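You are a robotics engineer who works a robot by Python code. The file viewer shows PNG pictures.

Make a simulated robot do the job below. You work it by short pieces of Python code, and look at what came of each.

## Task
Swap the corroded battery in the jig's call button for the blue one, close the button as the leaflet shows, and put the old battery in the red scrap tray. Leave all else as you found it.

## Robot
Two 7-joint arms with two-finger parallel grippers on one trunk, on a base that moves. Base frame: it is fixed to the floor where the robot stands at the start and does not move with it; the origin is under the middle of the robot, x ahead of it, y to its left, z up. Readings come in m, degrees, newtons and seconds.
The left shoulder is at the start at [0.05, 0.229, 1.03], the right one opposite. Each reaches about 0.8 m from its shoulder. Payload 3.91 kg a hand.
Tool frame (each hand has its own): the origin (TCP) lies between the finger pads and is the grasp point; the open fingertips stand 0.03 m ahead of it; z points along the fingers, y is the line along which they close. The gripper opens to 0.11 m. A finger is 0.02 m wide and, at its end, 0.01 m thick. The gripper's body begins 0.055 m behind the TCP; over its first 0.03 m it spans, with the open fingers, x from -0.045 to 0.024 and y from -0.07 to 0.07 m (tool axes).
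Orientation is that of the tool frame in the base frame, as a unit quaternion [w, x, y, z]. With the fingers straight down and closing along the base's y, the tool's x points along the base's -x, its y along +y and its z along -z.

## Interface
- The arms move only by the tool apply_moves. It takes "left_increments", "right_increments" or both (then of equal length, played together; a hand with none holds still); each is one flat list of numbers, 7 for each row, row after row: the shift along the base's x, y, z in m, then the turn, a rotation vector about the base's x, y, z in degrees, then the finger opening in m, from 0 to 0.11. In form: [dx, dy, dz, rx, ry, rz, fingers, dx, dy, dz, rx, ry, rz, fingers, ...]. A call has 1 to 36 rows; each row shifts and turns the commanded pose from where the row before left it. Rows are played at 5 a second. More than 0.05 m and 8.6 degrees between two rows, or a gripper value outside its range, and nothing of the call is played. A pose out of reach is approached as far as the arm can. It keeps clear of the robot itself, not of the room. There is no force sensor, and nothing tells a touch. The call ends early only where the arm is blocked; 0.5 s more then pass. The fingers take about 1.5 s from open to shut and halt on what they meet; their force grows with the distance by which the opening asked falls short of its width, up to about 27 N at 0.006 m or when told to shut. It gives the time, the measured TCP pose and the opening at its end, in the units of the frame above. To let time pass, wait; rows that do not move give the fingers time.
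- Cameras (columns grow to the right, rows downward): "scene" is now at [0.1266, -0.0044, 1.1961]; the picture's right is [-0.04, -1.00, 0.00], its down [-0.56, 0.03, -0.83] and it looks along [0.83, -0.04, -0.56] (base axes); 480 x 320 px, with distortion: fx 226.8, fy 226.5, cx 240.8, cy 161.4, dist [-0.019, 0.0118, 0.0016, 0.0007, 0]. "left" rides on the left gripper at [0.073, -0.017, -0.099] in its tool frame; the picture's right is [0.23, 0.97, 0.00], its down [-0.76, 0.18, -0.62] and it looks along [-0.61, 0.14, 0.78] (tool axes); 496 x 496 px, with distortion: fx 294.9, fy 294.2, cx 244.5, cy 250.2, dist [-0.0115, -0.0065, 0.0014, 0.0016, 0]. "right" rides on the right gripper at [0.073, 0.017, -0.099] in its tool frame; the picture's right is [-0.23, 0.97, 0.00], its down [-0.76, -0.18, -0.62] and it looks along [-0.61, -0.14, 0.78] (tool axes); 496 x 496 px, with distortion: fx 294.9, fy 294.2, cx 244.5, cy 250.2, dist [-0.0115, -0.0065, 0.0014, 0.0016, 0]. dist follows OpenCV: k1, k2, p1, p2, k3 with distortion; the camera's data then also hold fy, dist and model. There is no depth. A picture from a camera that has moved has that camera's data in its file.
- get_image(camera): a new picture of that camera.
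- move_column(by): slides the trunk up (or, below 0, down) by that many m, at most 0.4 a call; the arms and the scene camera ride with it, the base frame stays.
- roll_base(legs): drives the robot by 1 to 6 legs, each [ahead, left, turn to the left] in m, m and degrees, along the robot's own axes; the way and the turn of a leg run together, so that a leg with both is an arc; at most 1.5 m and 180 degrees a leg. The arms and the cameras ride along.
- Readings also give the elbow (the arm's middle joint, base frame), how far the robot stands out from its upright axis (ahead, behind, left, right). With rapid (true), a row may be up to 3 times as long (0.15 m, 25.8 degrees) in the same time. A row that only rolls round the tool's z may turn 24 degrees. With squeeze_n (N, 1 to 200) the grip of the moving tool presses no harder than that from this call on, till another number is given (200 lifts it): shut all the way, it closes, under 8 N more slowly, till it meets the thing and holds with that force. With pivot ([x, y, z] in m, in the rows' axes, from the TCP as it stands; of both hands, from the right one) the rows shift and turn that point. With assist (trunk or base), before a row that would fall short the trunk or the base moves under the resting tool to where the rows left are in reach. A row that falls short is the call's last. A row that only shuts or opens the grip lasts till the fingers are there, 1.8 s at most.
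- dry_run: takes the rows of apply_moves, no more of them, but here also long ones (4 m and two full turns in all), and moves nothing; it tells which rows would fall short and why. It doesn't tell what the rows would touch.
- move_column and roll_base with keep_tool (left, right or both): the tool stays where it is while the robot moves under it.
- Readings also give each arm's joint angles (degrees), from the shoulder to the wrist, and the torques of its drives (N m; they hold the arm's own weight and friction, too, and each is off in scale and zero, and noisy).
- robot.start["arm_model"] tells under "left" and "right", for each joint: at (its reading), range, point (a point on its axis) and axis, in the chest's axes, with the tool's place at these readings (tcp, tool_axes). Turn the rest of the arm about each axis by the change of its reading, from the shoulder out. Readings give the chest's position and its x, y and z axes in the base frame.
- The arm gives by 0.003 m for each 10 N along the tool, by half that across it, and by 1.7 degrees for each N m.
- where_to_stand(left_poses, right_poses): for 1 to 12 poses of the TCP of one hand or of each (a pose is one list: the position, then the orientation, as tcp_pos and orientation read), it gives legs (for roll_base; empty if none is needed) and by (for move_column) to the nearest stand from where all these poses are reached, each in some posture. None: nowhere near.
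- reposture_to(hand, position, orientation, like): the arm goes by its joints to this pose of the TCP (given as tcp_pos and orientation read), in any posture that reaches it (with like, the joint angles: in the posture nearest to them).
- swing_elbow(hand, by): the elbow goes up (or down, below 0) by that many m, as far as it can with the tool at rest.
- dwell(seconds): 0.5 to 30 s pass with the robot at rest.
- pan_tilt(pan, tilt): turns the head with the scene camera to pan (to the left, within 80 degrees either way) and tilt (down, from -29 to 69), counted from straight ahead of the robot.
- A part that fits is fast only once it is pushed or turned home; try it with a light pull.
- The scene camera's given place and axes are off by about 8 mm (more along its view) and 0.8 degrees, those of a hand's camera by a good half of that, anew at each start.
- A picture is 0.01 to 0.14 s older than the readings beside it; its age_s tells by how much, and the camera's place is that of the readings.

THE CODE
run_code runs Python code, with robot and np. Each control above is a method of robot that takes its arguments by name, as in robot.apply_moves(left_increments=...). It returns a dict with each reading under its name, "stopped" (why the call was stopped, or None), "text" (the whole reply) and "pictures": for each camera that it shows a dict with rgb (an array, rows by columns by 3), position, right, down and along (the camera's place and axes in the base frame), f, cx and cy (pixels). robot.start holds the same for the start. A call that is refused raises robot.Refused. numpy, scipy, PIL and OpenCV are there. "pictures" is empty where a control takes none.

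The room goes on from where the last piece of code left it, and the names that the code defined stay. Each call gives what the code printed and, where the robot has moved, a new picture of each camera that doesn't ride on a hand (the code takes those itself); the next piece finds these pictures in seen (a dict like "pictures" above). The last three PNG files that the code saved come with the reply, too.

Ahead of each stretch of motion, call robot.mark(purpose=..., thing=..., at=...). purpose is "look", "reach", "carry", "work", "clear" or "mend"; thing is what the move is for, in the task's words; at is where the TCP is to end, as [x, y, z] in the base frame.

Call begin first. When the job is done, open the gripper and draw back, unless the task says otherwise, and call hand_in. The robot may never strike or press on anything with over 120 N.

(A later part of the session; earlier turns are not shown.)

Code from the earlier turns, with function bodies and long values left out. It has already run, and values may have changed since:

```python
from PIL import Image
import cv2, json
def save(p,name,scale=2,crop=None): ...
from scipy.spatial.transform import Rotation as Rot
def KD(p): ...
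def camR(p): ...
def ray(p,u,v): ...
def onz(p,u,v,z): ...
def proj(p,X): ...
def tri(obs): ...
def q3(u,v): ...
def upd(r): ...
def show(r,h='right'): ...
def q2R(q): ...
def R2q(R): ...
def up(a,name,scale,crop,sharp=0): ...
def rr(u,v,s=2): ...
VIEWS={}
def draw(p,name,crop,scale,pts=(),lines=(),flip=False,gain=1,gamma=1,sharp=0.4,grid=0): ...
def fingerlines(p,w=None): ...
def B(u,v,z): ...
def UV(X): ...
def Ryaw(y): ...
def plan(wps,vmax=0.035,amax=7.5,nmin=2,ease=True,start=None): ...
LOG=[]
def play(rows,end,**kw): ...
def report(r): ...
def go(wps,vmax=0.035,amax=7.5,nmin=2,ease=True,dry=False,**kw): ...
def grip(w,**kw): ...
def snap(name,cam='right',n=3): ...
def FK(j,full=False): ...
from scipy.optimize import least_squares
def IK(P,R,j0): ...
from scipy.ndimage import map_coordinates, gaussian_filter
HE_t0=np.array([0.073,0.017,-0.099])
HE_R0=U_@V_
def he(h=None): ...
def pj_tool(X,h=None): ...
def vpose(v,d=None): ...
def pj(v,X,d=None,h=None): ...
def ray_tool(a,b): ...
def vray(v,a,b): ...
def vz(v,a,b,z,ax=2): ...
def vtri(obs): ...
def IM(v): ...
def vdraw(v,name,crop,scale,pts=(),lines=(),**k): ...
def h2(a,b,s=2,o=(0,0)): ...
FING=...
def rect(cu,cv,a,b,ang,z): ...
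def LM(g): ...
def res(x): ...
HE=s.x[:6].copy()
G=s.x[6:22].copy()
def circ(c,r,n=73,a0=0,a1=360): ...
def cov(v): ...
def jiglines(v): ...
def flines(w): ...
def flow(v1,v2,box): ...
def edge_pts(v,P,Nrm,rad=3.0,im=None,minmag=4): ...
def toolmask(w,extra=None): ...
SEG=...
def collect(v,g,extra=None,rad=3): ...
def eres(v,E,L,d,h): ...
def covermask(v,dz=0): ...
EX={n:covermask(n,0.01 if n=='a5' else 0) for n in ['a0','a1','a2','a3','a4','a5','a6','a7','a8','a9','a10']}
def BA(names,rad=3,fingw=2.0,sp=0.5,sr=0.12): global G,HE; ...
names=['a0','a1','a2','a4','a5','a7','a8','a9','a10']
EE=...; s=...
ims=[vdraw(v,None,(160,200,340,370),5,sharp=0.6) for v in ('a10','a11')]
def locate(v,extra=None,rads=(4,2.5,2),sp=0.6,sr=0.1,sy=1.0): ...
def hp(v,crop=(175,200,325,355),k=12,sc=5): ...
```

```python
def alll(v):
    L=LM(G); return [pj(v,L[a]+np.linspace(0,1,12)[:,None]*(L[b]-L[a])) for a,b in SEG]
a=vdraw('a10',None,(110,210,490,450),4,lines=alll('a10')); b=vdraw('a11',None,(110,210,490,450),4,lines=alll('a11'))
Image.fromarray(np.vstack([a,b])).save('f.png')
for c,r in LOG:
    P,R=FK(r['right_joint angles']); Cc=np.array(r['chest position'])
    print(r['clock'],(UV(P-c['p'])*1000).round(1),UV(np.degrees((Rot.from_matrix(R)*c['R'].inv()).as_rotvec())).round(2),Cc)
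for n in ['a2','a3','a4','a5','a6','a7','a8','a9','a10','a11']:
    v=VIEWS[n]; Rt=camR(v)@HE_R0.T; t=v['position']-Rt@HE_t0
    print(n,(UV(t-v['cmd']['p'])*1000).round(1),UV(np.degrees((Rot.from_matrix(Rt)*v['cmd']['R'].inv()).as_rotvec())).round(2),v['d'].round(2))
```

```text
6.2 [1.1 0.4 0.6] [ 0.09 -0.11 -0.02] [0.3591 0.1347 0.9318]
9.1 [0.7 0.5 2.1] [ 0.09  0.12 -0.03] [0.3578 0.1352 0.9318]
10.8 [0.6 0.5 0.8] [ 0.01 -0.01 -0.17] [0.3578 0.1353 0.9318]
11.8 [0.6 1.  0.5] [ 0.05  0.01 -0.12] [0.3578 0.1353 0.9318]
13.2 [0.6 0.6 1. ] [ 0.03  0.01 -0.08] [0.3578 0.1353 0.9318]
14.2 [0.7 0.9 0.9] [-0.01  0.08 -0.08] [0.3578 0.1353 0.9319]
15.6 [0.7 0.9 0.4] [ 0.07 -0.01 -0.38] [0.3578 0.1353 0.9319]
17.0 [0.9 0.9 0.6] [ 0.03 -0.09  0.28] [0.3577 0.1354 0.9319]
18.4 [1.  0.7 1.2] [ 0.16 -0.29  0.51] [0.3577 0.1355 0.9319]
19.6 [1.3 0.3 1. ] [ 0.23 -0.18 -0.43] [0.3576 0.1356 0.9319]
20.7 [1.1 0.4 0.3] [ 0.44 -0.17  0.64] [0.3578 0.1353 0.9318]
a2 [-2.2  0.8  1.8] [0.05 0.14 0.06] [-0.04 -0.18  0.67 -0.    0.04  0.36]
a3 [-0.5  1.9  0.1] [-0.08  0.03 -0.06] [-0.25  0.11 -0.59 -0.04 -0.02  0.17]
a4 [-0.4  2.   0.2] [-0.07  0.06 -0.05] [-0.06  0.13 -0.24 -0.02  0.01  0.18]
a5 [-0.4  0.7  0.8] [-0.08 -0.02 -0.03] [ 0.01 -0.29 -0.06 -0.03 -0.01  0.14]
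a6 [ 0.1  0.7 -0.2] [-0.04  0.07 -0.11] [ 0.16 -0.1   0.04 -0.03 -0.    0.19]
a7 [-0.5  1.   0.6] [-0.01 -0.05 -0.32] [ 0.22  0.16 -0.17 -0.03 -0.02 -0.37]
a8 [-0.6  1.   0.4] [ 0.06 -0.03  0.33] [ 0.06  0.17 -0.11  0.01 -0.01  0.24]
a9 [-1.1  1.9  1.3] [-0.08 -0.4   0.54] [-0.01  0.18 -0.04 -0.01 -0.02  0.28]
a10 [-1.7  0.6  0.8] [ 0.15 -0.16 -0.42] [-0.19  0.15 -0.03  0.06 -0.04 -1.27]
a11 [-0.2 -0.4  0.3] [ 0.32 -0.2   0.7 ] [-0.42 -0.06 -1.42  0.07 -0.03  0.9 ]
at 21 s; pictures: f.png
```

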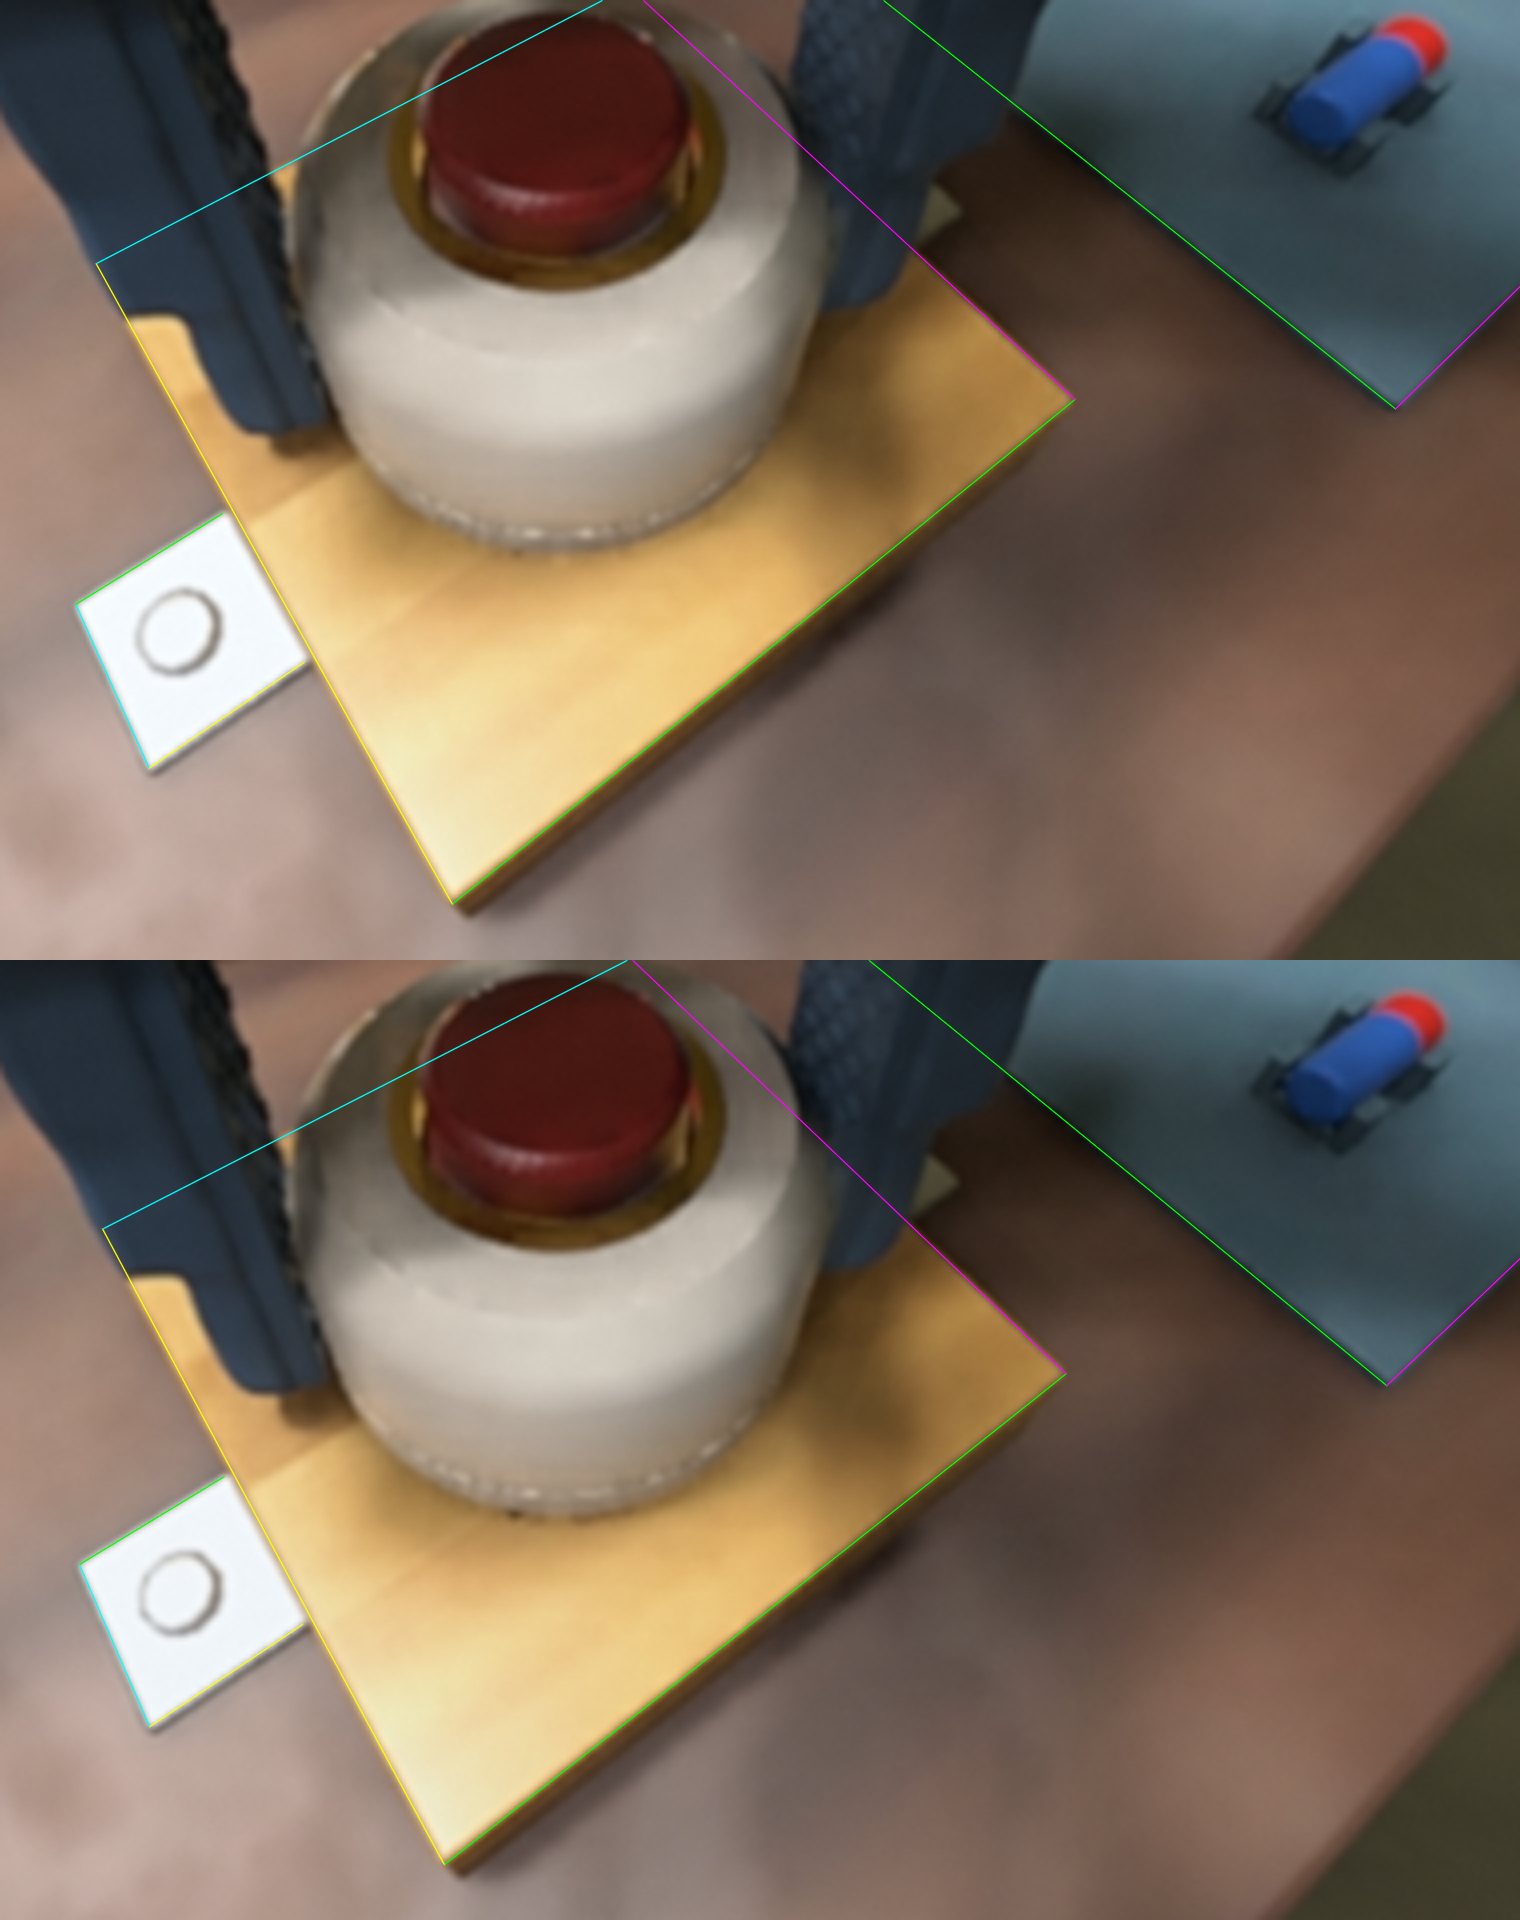

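```python
ims=[vdraw(v,None,(200,325,300,360),16,sharp=0.8) for v in('a6','a10','a11')]
Image.fromarray(np.vstack(ims)).save('f.png')
for v in('a5','a6','a9','a10','a11'):
    g=IM(v); print(v,g[338:354,240:258,2].mean(1).round(0),' cap',g[210:217,243:255,1].mean(1).round(0))
print(flow('a10','a11',(222,240,280,268)),flow('a10','a11',(222,276,280,290)))
```

```text
a5 [140. 137. 134. 132. 137. 140. 132. 124. 117.  99.  70.  54.  55.  59.  61.  65.]  cap [64. 60. 47. 32. 23. 22. 22.]
a6 [133. 131. 129. 129. 133. 135. 126. 116. 107.  93.  79.  71.  68.  69.  70.  71.]  cap [57. 54. 44. 31. 25. 23. 23.]
a9 [145. 142. 138. 137. 145. 150. 137. 123. 114. 107. 104. 100.  98. 100. 103. 103.]  cap [61. 60. 50. 34. 24. 22. 22.]
a10 [133. 130. 126. 124. 130. 134. 123. 108.  99.  93.  88.  85.  84.  87.  91.  93.]  cap [75. 73. 63. 44. 28. 24. 23.]
a11 [131. 130. 127. 125. 128. 131. 123. 112. 105.  97.  83.  72.  71.  76.  82.  87.]  cap [82. 81. 71. 49. 30. 24. 23.]
(array([-0.83, -0.05]), 0.951) (array([-0.  ,  0.03]), 0.999)
at 21 s; pictures: f.png
```

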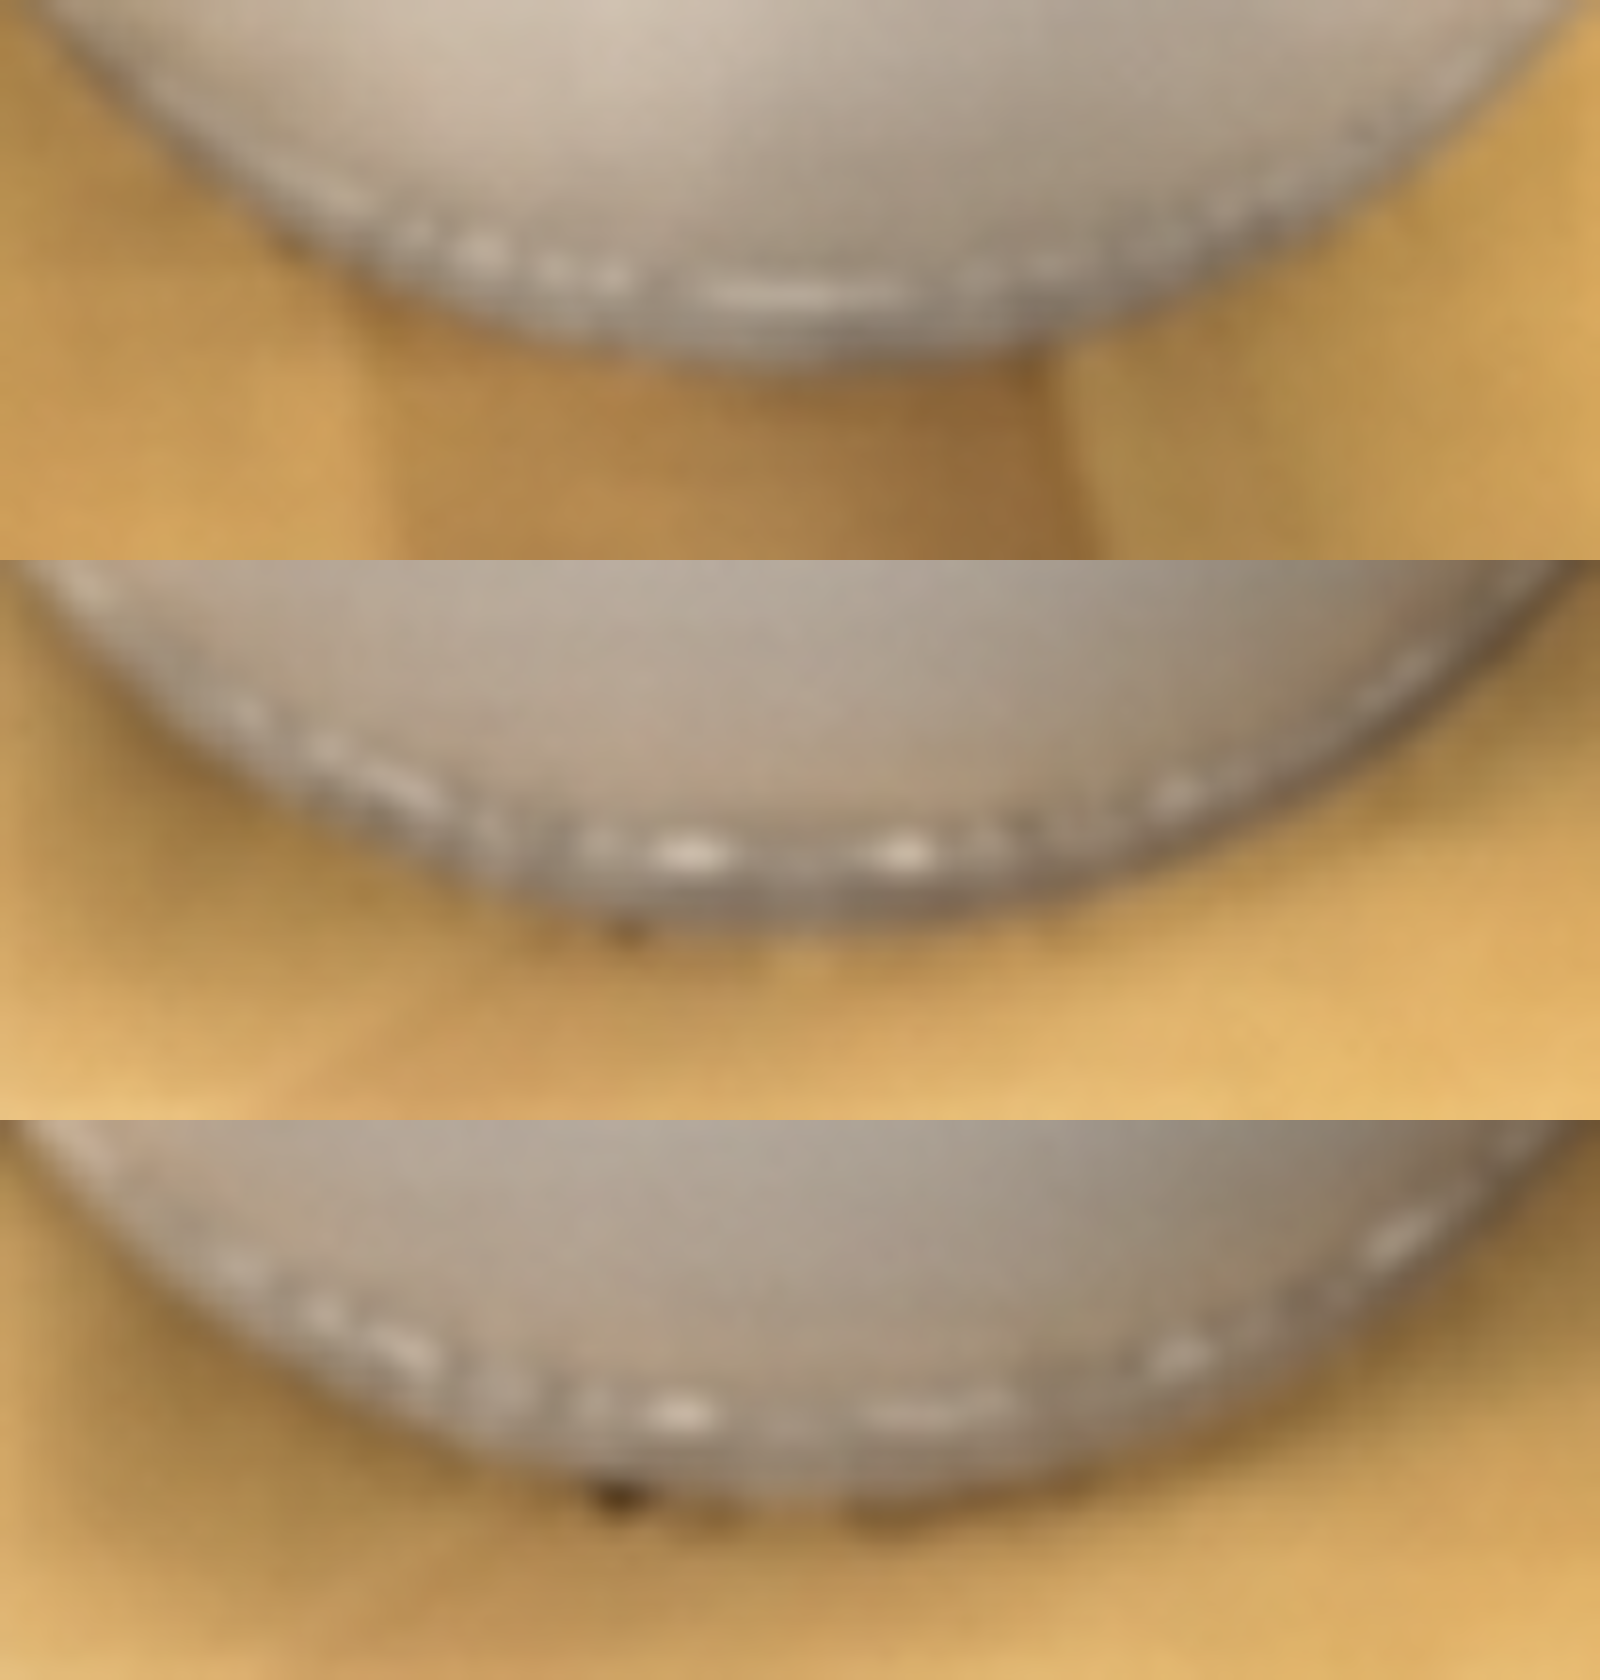

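```python
def circ_edges(v,c,r,a0=0,a1=360,n=40,rad=2.5,mask=None):
    X=circ(c,r,n,a0,a1); P=pj(v,X); P2=pj(v,circ(c,r,n,a0+.5,a1+.5)); Tg=P2-P; Tg/=np.linalg.norm(Tg,axis=1)[:,None]; N=np.c_[-Tg[:,1],Tg[:,0]]
    off,ok,st=edge_pts(v,P,N,rad)
    if mask is not None: Pi=np.clip(P.round().astype(int),0,495); ok&=mask[Pi[:,1],Pi[:,0]]==0
    return np.linspace(a0,a1,n)[ok],(P+off[:,None]*N)[ok],N[ok]
def camdir(v,c):
    o,_=vray(v,248,248); return np.degrees(np.arctan2(o[1]-c[1],o[0]-c[0]))
def fitcirc(vs,c,r,free=(1,1,1,1),span=115,rads=(3,2,1.5),side=0,masks=None):
    x=np.r_[c,r]*1000; fr=np.array(free,bool)
    for rad in rads:
        E={v:circ_edges(v,x[:3]/1000,x[3]/1000,camdir(v,x/1000)+side-span,camdir(v,x/1000)+side+span,rad=rad,mask=None if masks is None else masks[v]) for v in vs}
        def res(y):
            z=x.copy(); z[fr]=y; z=z/1000
            return np.concatenate([((pj(v,np.c_[z[0]+z[3]*np.cos(np.radians(a)),z[1]+z[3]*np.sin(np.radians(a)),np.full(len(a),z[2])])-Q)*N).sum(1) for v,(a,Q,N) in E.items()])
        s=least_squares(res,x[fr],loss='soft_l1',f_scale=0.2); x[fr]=s.x
    return x/1000,np.median(np.abs(s.fun))
ring,e=fitcirc(['a0','a1','a2','a3'],[0.8127,-0.256,0.7935],0.017); print(ring*1000,e)
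for v,dz in [('a4',0),('a5',.01),('a6',0),('a7',0),('a8',0),('a9',0),('a10',0),('a11',0.0026)]:
    x,e=fitcirc([v],ring[:3]+[0,0,dz],ring[3],(1,1,1,0)); t,R=vpose(v)
    x2,e=fitcirc([v],[*ring[:2],t[2]+ring[2]-vpose('a4')[0][2]],ring[3],(1,1,0,0))
    print(v,(x*1000).round(2),'| tool',((x[:3]-t)@R*1000).round(2),'| fixed z',(x2[:3]*1000).round(2),((x2[:3]-t)@R*1000).round(2),round(e,2))
```

```text
[ 812.7404 -256.0551  793.4831   17.3284] 0.188665678613759
a4 [ 812.39 -255.68  794.22   17.33] | tool [ 0.19 -0.15  0.53] | fixed z [ 812.3  -256.09  793.48] [-0.21 -0.24  1.27] 0.07
a5 [ 812.44 -256.14  804.36   17.33] | tool [ 0.16 -0.17  0.58] | fixed z [ 812.36 -256.51  803.66] [-0.22 -0.25  1.27] 0.07
a6 [ 812.59 -255.93  794.46   17.33] | tool [ 0.16 -0.16  0.58] | fixed z [ 812.51 -256.31  793.77] [-0.21 -0.25  1.27] 0.07
a7 [ 812.6  -255.74  794.22   17.33] | tool [ 0.15 -0.2   0.61] | fixed z [ 812.6  -256.11  793.55] [-0.22 -0.28  1.27] 0.06
a8 [ 812.43 -255.81  794.28   17.33] | tool [ 0.13 -0.2   0.61] | fixed z [ 812.53 -256.17  793.61] [-0.24 -0.27  1.27] 0.08
a9 [ 812.28 -255.79  794.55   17.33] | tool [ 0.24 -0.19  0.4 ] | fixed z [ 812.57 -256.2   793.68] [-0.24 -0.29  1.27] 0.15
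a10 [ 812.2  -255.96  794.39   17.33] | tool [ 0.16 -0.18  0.58] | fixed z [ 812.53 -256.17  793.7 ] [-0.22 -0.25  1.27] 0.14
a11 [ 811.97 -256.16  797.01   17.33] | tool [ 0.16 -0.16  0.57] | fixed z [ 812.3  -256.37  796.31] [-0.22 -0.25  1.27] 0.13
at 21 s; pictures: none, as the robot has not moved
```

```python
def flex(v):
    r=LOG[-1][1]; P,R=FK(r['right_joint angles']); c=VIEWS[v]['cmd']
    fe=UV(P-c['p'])*1000; fr=UV(np.degrees((Rot.from_matrix(R)*c['R'].inv()).as_rotvec()))
    print('   flex: z %.2f mm, yaw %.2f deg'%(VIEWS[v]['d'][2]-fe[2]+1.0,VIEWS[v]['d'][5]-fr[2]-0.3))
robot.mark(purpose='work',thing='call button cover, twist open',at=B(0.8126,-0.256,0.795).tolist())
r=go([(B(0.8126,-0.256,0.795),None,None),(None,Ryaw(-9),None)],vmax=0.004,amax=4)
snap('a12'); locate('a12',covermask('a12'),rads=(6,3,2)); flex('a12')
vdraw('a12','g.png',(100,150,450,450),4,lines=alll('a12'));
```

```text
t 22.2 stop None cmd [ 0.8126 -0.256   0.795 ] err mm [1.6 1.2 1.5] deg [-0.02 -0.11 -0.86] w 0.0582
   j [-39.9, 127.1, 33.6, 105.0, -65.4, 71.8, -136.2] tq [9.51, 4.6, 5.14, -2.01, -0.21, 0.0, -0.32] elbow [ 0.562 -0.403  1.072]
a12 d [-0.23  0.18  0.11 -0.03  0.01 -1.53] 61 0.13
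   flex: z -0.74 mm, yaw -0.75 deg
at 22 s; pictures: scene, g.png
```

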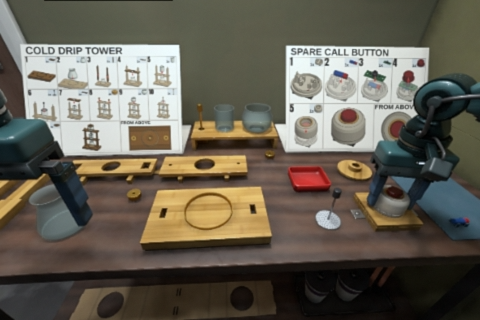

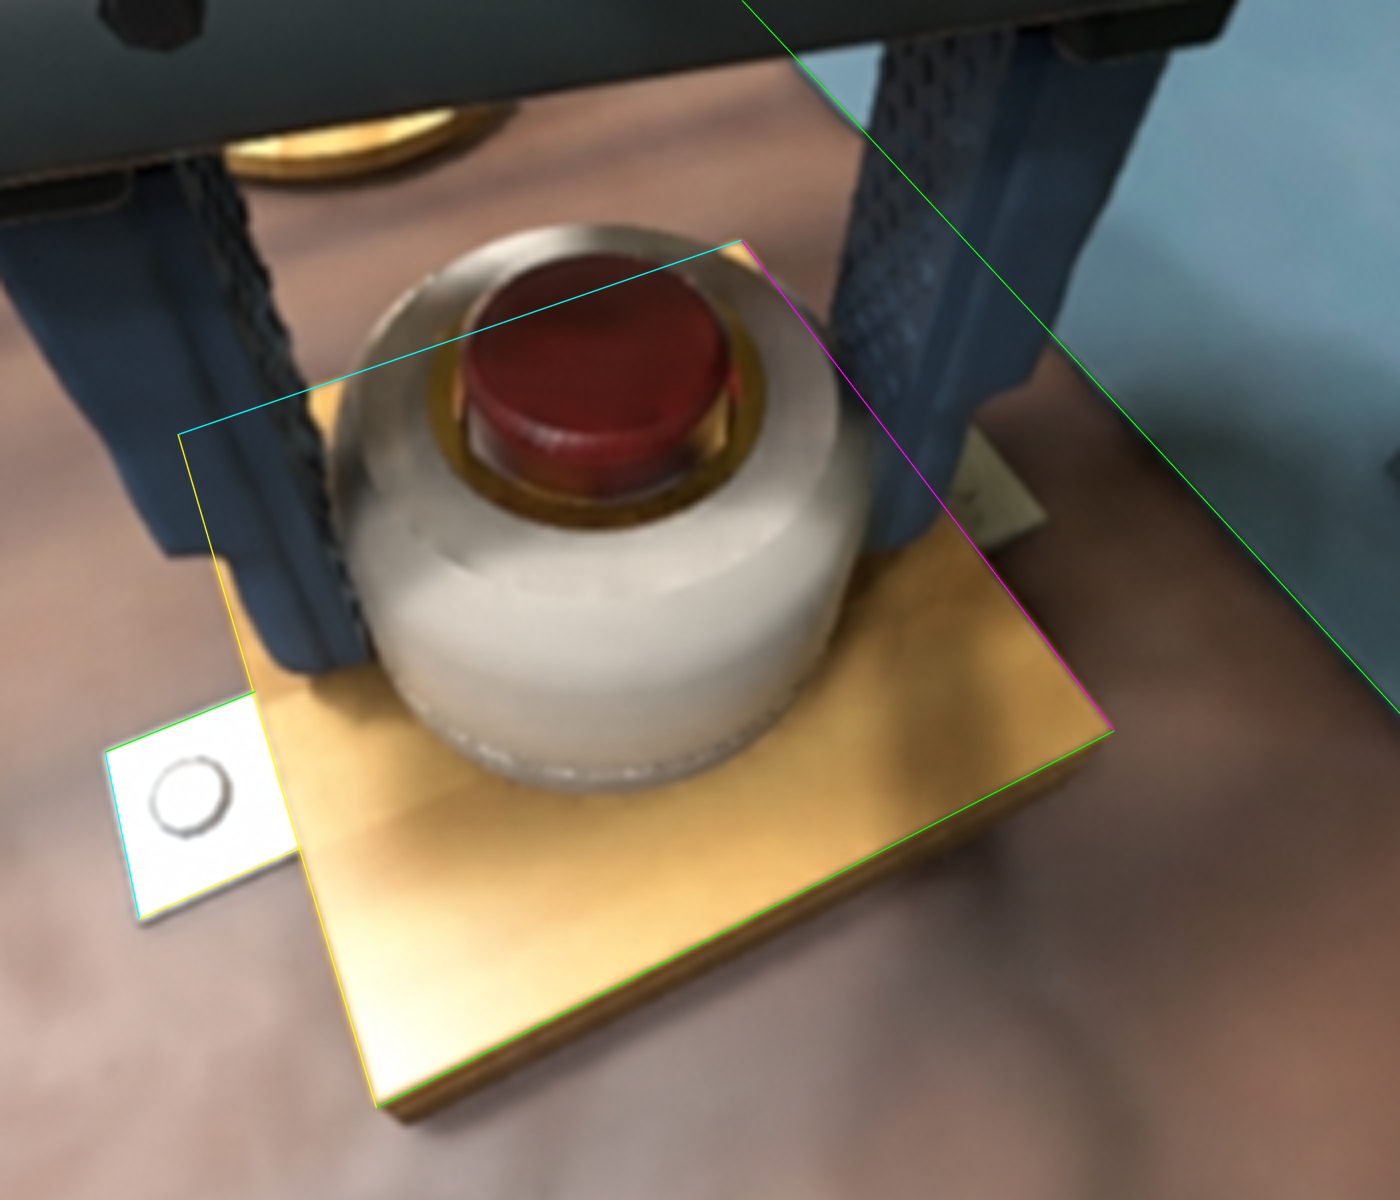

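```python
def toolring(v,c,r,a0,a1,n=240,rad=1.5):
    a=np.radians(np.linspace(a0,a1,n)); f=lambda a,r:pj_tool(np.c_[c[0]+r*np.cos(a),c[1]+r*np.sin(a),np.full(len(a),c[2])])
    P=f(a,r); Q=f(a,r+1e-4); T=f(a+1e-3,r)-P; T/=np.linalg.norm(T,axis=1)[:,None]; N=np.c_[-T[:,1],T[:,0]]; sc=((Q-P)*N).sum(1)/0.1
    im=gaussian_filter(IM(v),(0.5,0.5,0)); ts=np.arange(-2.5,2.51,0.1)
    X=P[:,None]+ts[None,:,None]*N[:,None]; pr=map_coordinates(im[...,2],[X[...,1],X[...,0]],order=3)
    g=np.abs(np.gradient(pr,axis=1))**3; off=(g*ts).sum(1)/g.sum(1)
    return a,off/sc
import matplotlib; matplotlib.use('Agg'); import matplotlib.pyplot as plt
fig,ax=plt.subplots(2,1,figsize=(14,12))
for i,v in enumerate(['a4','a6','a7','a8','a9','a10','a11','a12']):
    a,o=toolring(v,[-0.00022,-0.00025,0.00127],0.01733,-90,70); o=o-np.polyval(np.polyfit(a,o,6),a)
    ax[0].plot(np.degrees(a),o+i*0.1,label=v); ns=np.arange(10,100); F=np.array([(o*np.hanning(len(a))*np.exp(-1j*n*a)).sum()/len(a)*4 for n in ns]); ax[1].plot(ns,np.abs(F))
    print(v,[(n,round(abs(F[n-10]),3),round(np.degrees(np.angle(F[n-10])))) for n in(24,32,36,40,48,64)])
ax[0].legend(); plt.savefig('f.png'); plt.close()
```

```text
Traceback (most recent call last):
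  File "code27", line 9, in <module>
    import matplotlib; matplotlib.use('Agg'); import matplotlib.pyplot as plt
    ^^^^^^^^^^^^^^^^^
ModuleNotFoundError: No module named 'matplotlib'
at 22 s; pictures: none, as the robot has not moved
```

```python
can=np.full((1000,1400,3),255,np.uint8)
for i,v in enumerate(['a4','a6','a7','a8','a9','a10','a11','a12']):
    a,o=toolring(v,[-0.00022,-0.00025,0.00127],0.01733,-90,70); o=o-np.polyval(np.polyfit(a,o,6),a)
    cv2.polylines(can,[np.c_[(np.degrees(a)+90)*8.5,60+i*120-o*800].astype(np.int32)],False,(0,0,0),1,cv2.LINE_AA)
    ns=np.arange(10,100); F=np.array([(o*np.hanning(len(a))*np.exp(-1j*n*a)).sum()/len(a)*4 for n in ns])
    print(v,ns[np.argsort(-abs(F))[:3]],[(n,round(float(abs(F[n-10])),3),round(np.degrees(np.angle(F[n-10])))) for n in(24,32,36,40,48,64)])
Image.fromarray(can).save('f.png')
```

```text
a4 [19 20 35] [(24, 0.003, 77), (32, 0.004, 82), (36, 0.008, -149), (40, 0.001, -138), (48, 0.004, 29), (64, 0.002, -112)]
a6 [19 20 35] [(24, 0.003, -15), (32, 0.006, 87), (36, 0.008, -146), (40, 0.002, -150), (48, 0.004, 40), (64, 0.002, -117)]
a7 [19 20 35] [(24, 0.004, 86), (32, 0.004, 119), (36, 0.012, -122), (40, 0.001, -40), (48, 0.006, 50), (64, 0.001, -91)]
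a8 [19 18 20] [(24, 0.008, 91), (32, 0.004, 121), (36, 0.011, -150), (40, 0.002, -76), (48, 0.006, 57), (64, 0.002, -91)]
a9 [12 13 19] [(24, 0.005, 60), (32, 0.001, -99), (36, 0.01, -137), (40, 0.003, 146), (48, 0.005, 27), (64, 0.004, -141)]
a10 [12 11 13] [(24, 0.006, 112), (32, 0.004, -74), (36, 0.013, -158), (40, 0.003, -97), (48, 0.004, 36), (64, 0.003, -146)]
a11 [12 13 11] [(24, 0.002, 104), (32, 0.003, -16), (36, 0.01, -118), (40, 0.008, -85), (48, 0.002, -25), (64, 0.003, -148)]
a12 [20 21 10] [(24, 0.008, 23), (32, 0.005, 92), (36, 0.01, -124), (40, 0.005, -126), (48, 0.002, -51), (64, 0.005, -130)]
at 22 s; pictures: f.png
```

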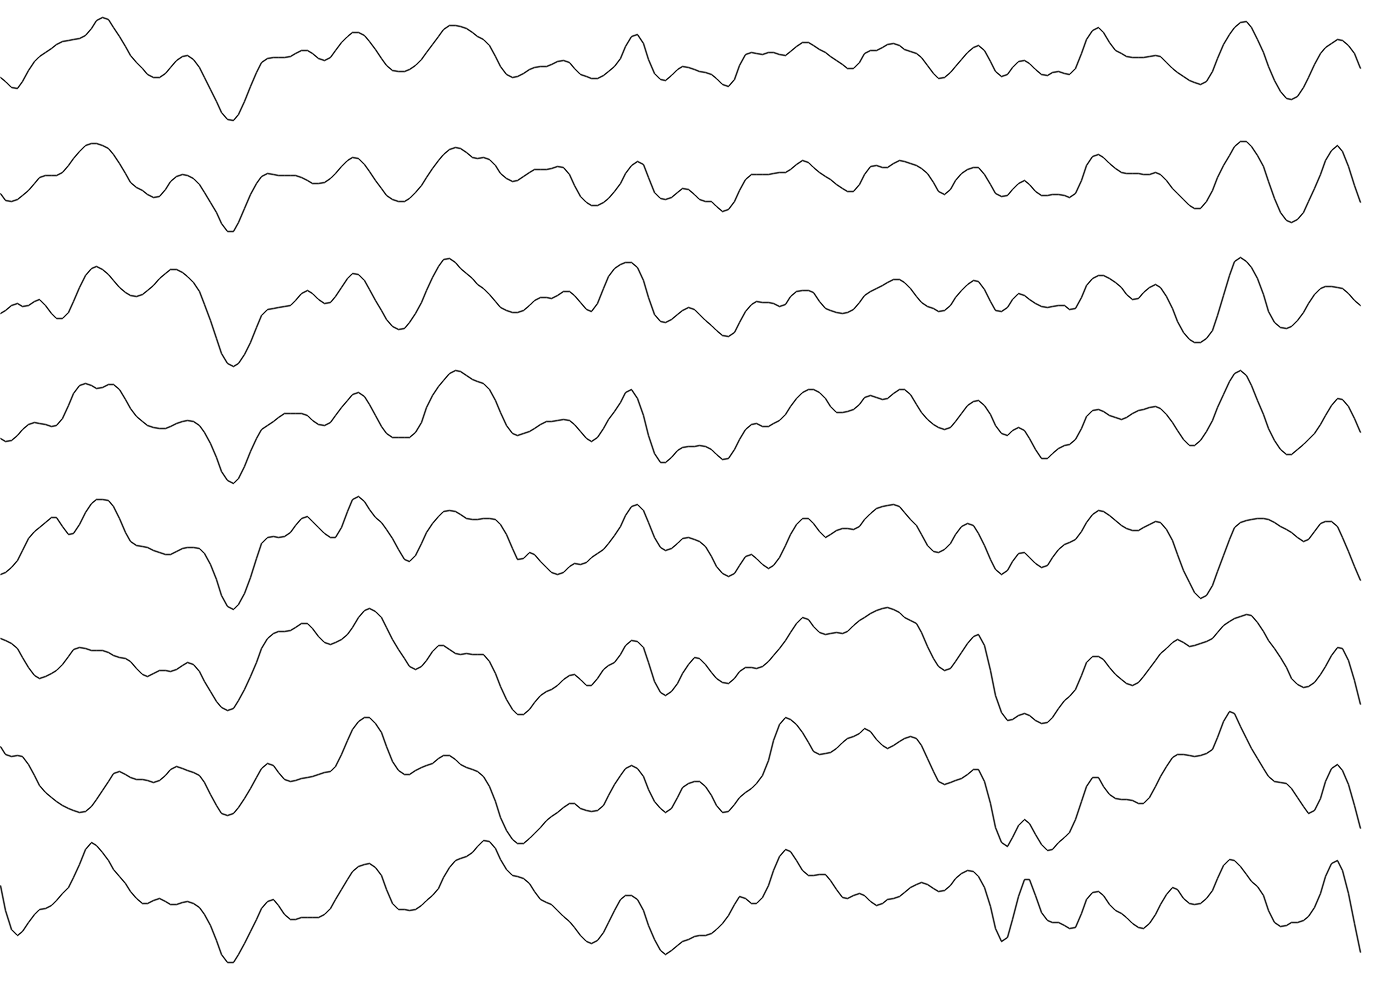

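```python
r=go([(None,Ryaw(6),None)],amax=4)
snap('a13'); locate('a13',covermask('a13'),rads=(6,3,2)); flex('a13')
vdraw('a13','g.png',(100,150,450,450),4,lines=alll('a13'));
```

```text
t 23.4 stop None cmd [ 0.8126 -0.256   0.795 ] err mm [1.6 1.  1.7] deg [ 0.34 -0.13 -0.8 ] w 0.0582
   j [-40.8, 126.1, 35.1, 104.9, -66.2, 72.8, -151.2] tq [10.37, 4.03, 4.74, -3.0, -0.6, 0.6, -0.22] elbow [ 0.563 -0.405  1.065]
a13 d [-0.32  0.06  0.36  0.04 -0.01 -1.35] 56 0.2
   flex: z -0.35 mm, yaw -0.76 deg
at 23 s; pictures: scene, g.png
```

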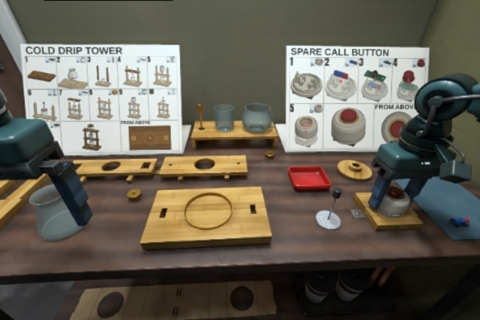

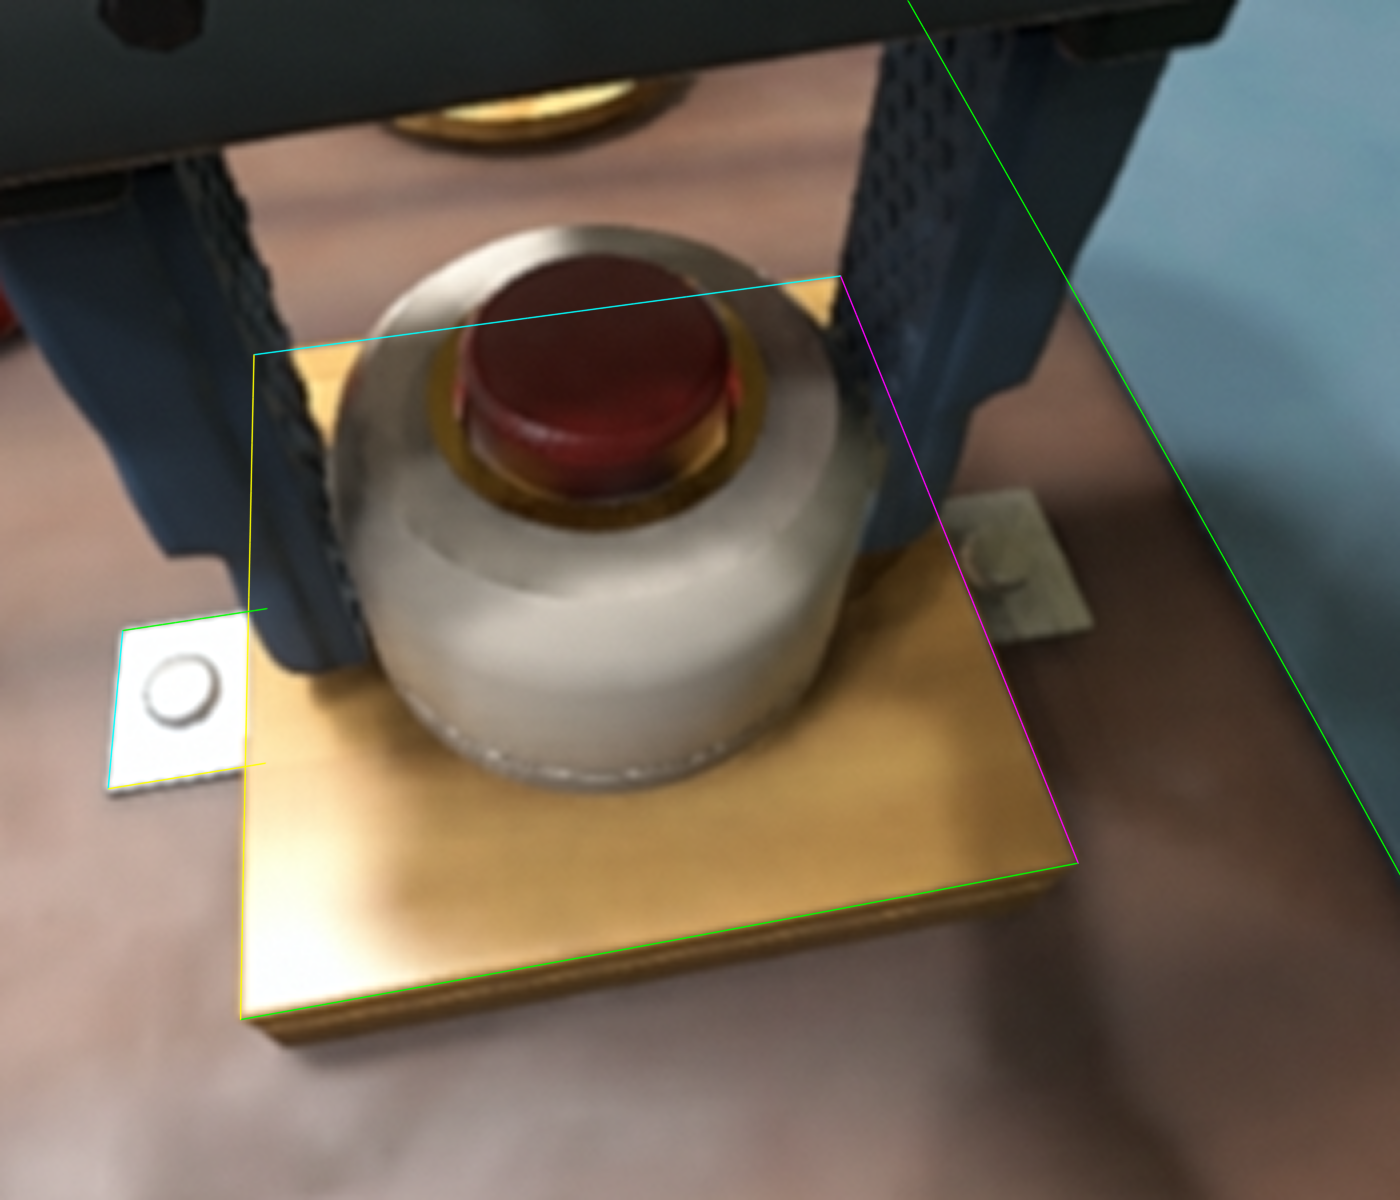

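```python
def red_edge(v):
    im=IM(v); red=(im[...,0]-im[...,1])/(im.sum(-1)+1)
    return red
for v in ['a4','a5','a6','a7','a8','a9','a10','a11','a12','a13']:
    im=IM(v); g=im[...,1]
    def cross(pr):
        d=np.abs(np.gradient(pr))**3; return (d*np.arange(len(pr))).sum()/d.sum()
    top=np.mean([cross(g[209:218,c]) for c in range(245,253)])
    ctop=np.mean([cross(im[202:210,c,2]) for c in range(245,253)])
    seam=np.mean([cross(im[344:352,c,2]-im[344:352,c,0]) for c in range(245,253)])
    print(v,'cap top %.2f'%top,'cover top %.2f'%ctop,'base bottom %.2f'%seam, VIEWS[v]['d'][2].round(2))
ims=[vdraw(v,None,(205,200,295,290),6,sharp=0.5,gamma=0.6) for v in('a6','a8','a9','a10','a12','a13')]
Image.fromarray(np.vstack([np.hstack(ims[:3]),np.hstack(ims[3:])])).save('f.png')
S3=snap('s3','scene',8)
up(S3['rgb'],'s2.png',12,(20,42,184,156),0.8)
up(S3['rgb'],'s.png',30,(285,100,330,152),0.8)
```

```text
a4 cap top 3.10 cover top 3.20 base bottom 3.77 -0.24
a5 cap top 3.13 cover top 1.84 base bottom 5.00 -0.06
a6 cap top 3.11 cover top 3.26 base bottom 3.84 0.04
a7 cap top 3.23 cover top 3.08 base bottom 3.80 -0.17
a8 cap top 3.37 cover top 3.62 base bottom 3.84 -0.11
a9 cap top 3.48 cover top 3.57 base bottom 3.90 -0.04
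a10 cap top 3.65 cover top 3.61 base bottom 4.08 -0.03
a11 cap top 3.78 cover top 3.63 base bottom 4.44 -1.42
a12 cap top 3.86 cover top 3.65 base bottom 4.21 0.11
a13 cap top 4.00 cover top 3.71 base bottom 4.18 0.36
at 23 s; pictures: f.png, s2.png, s.png
```

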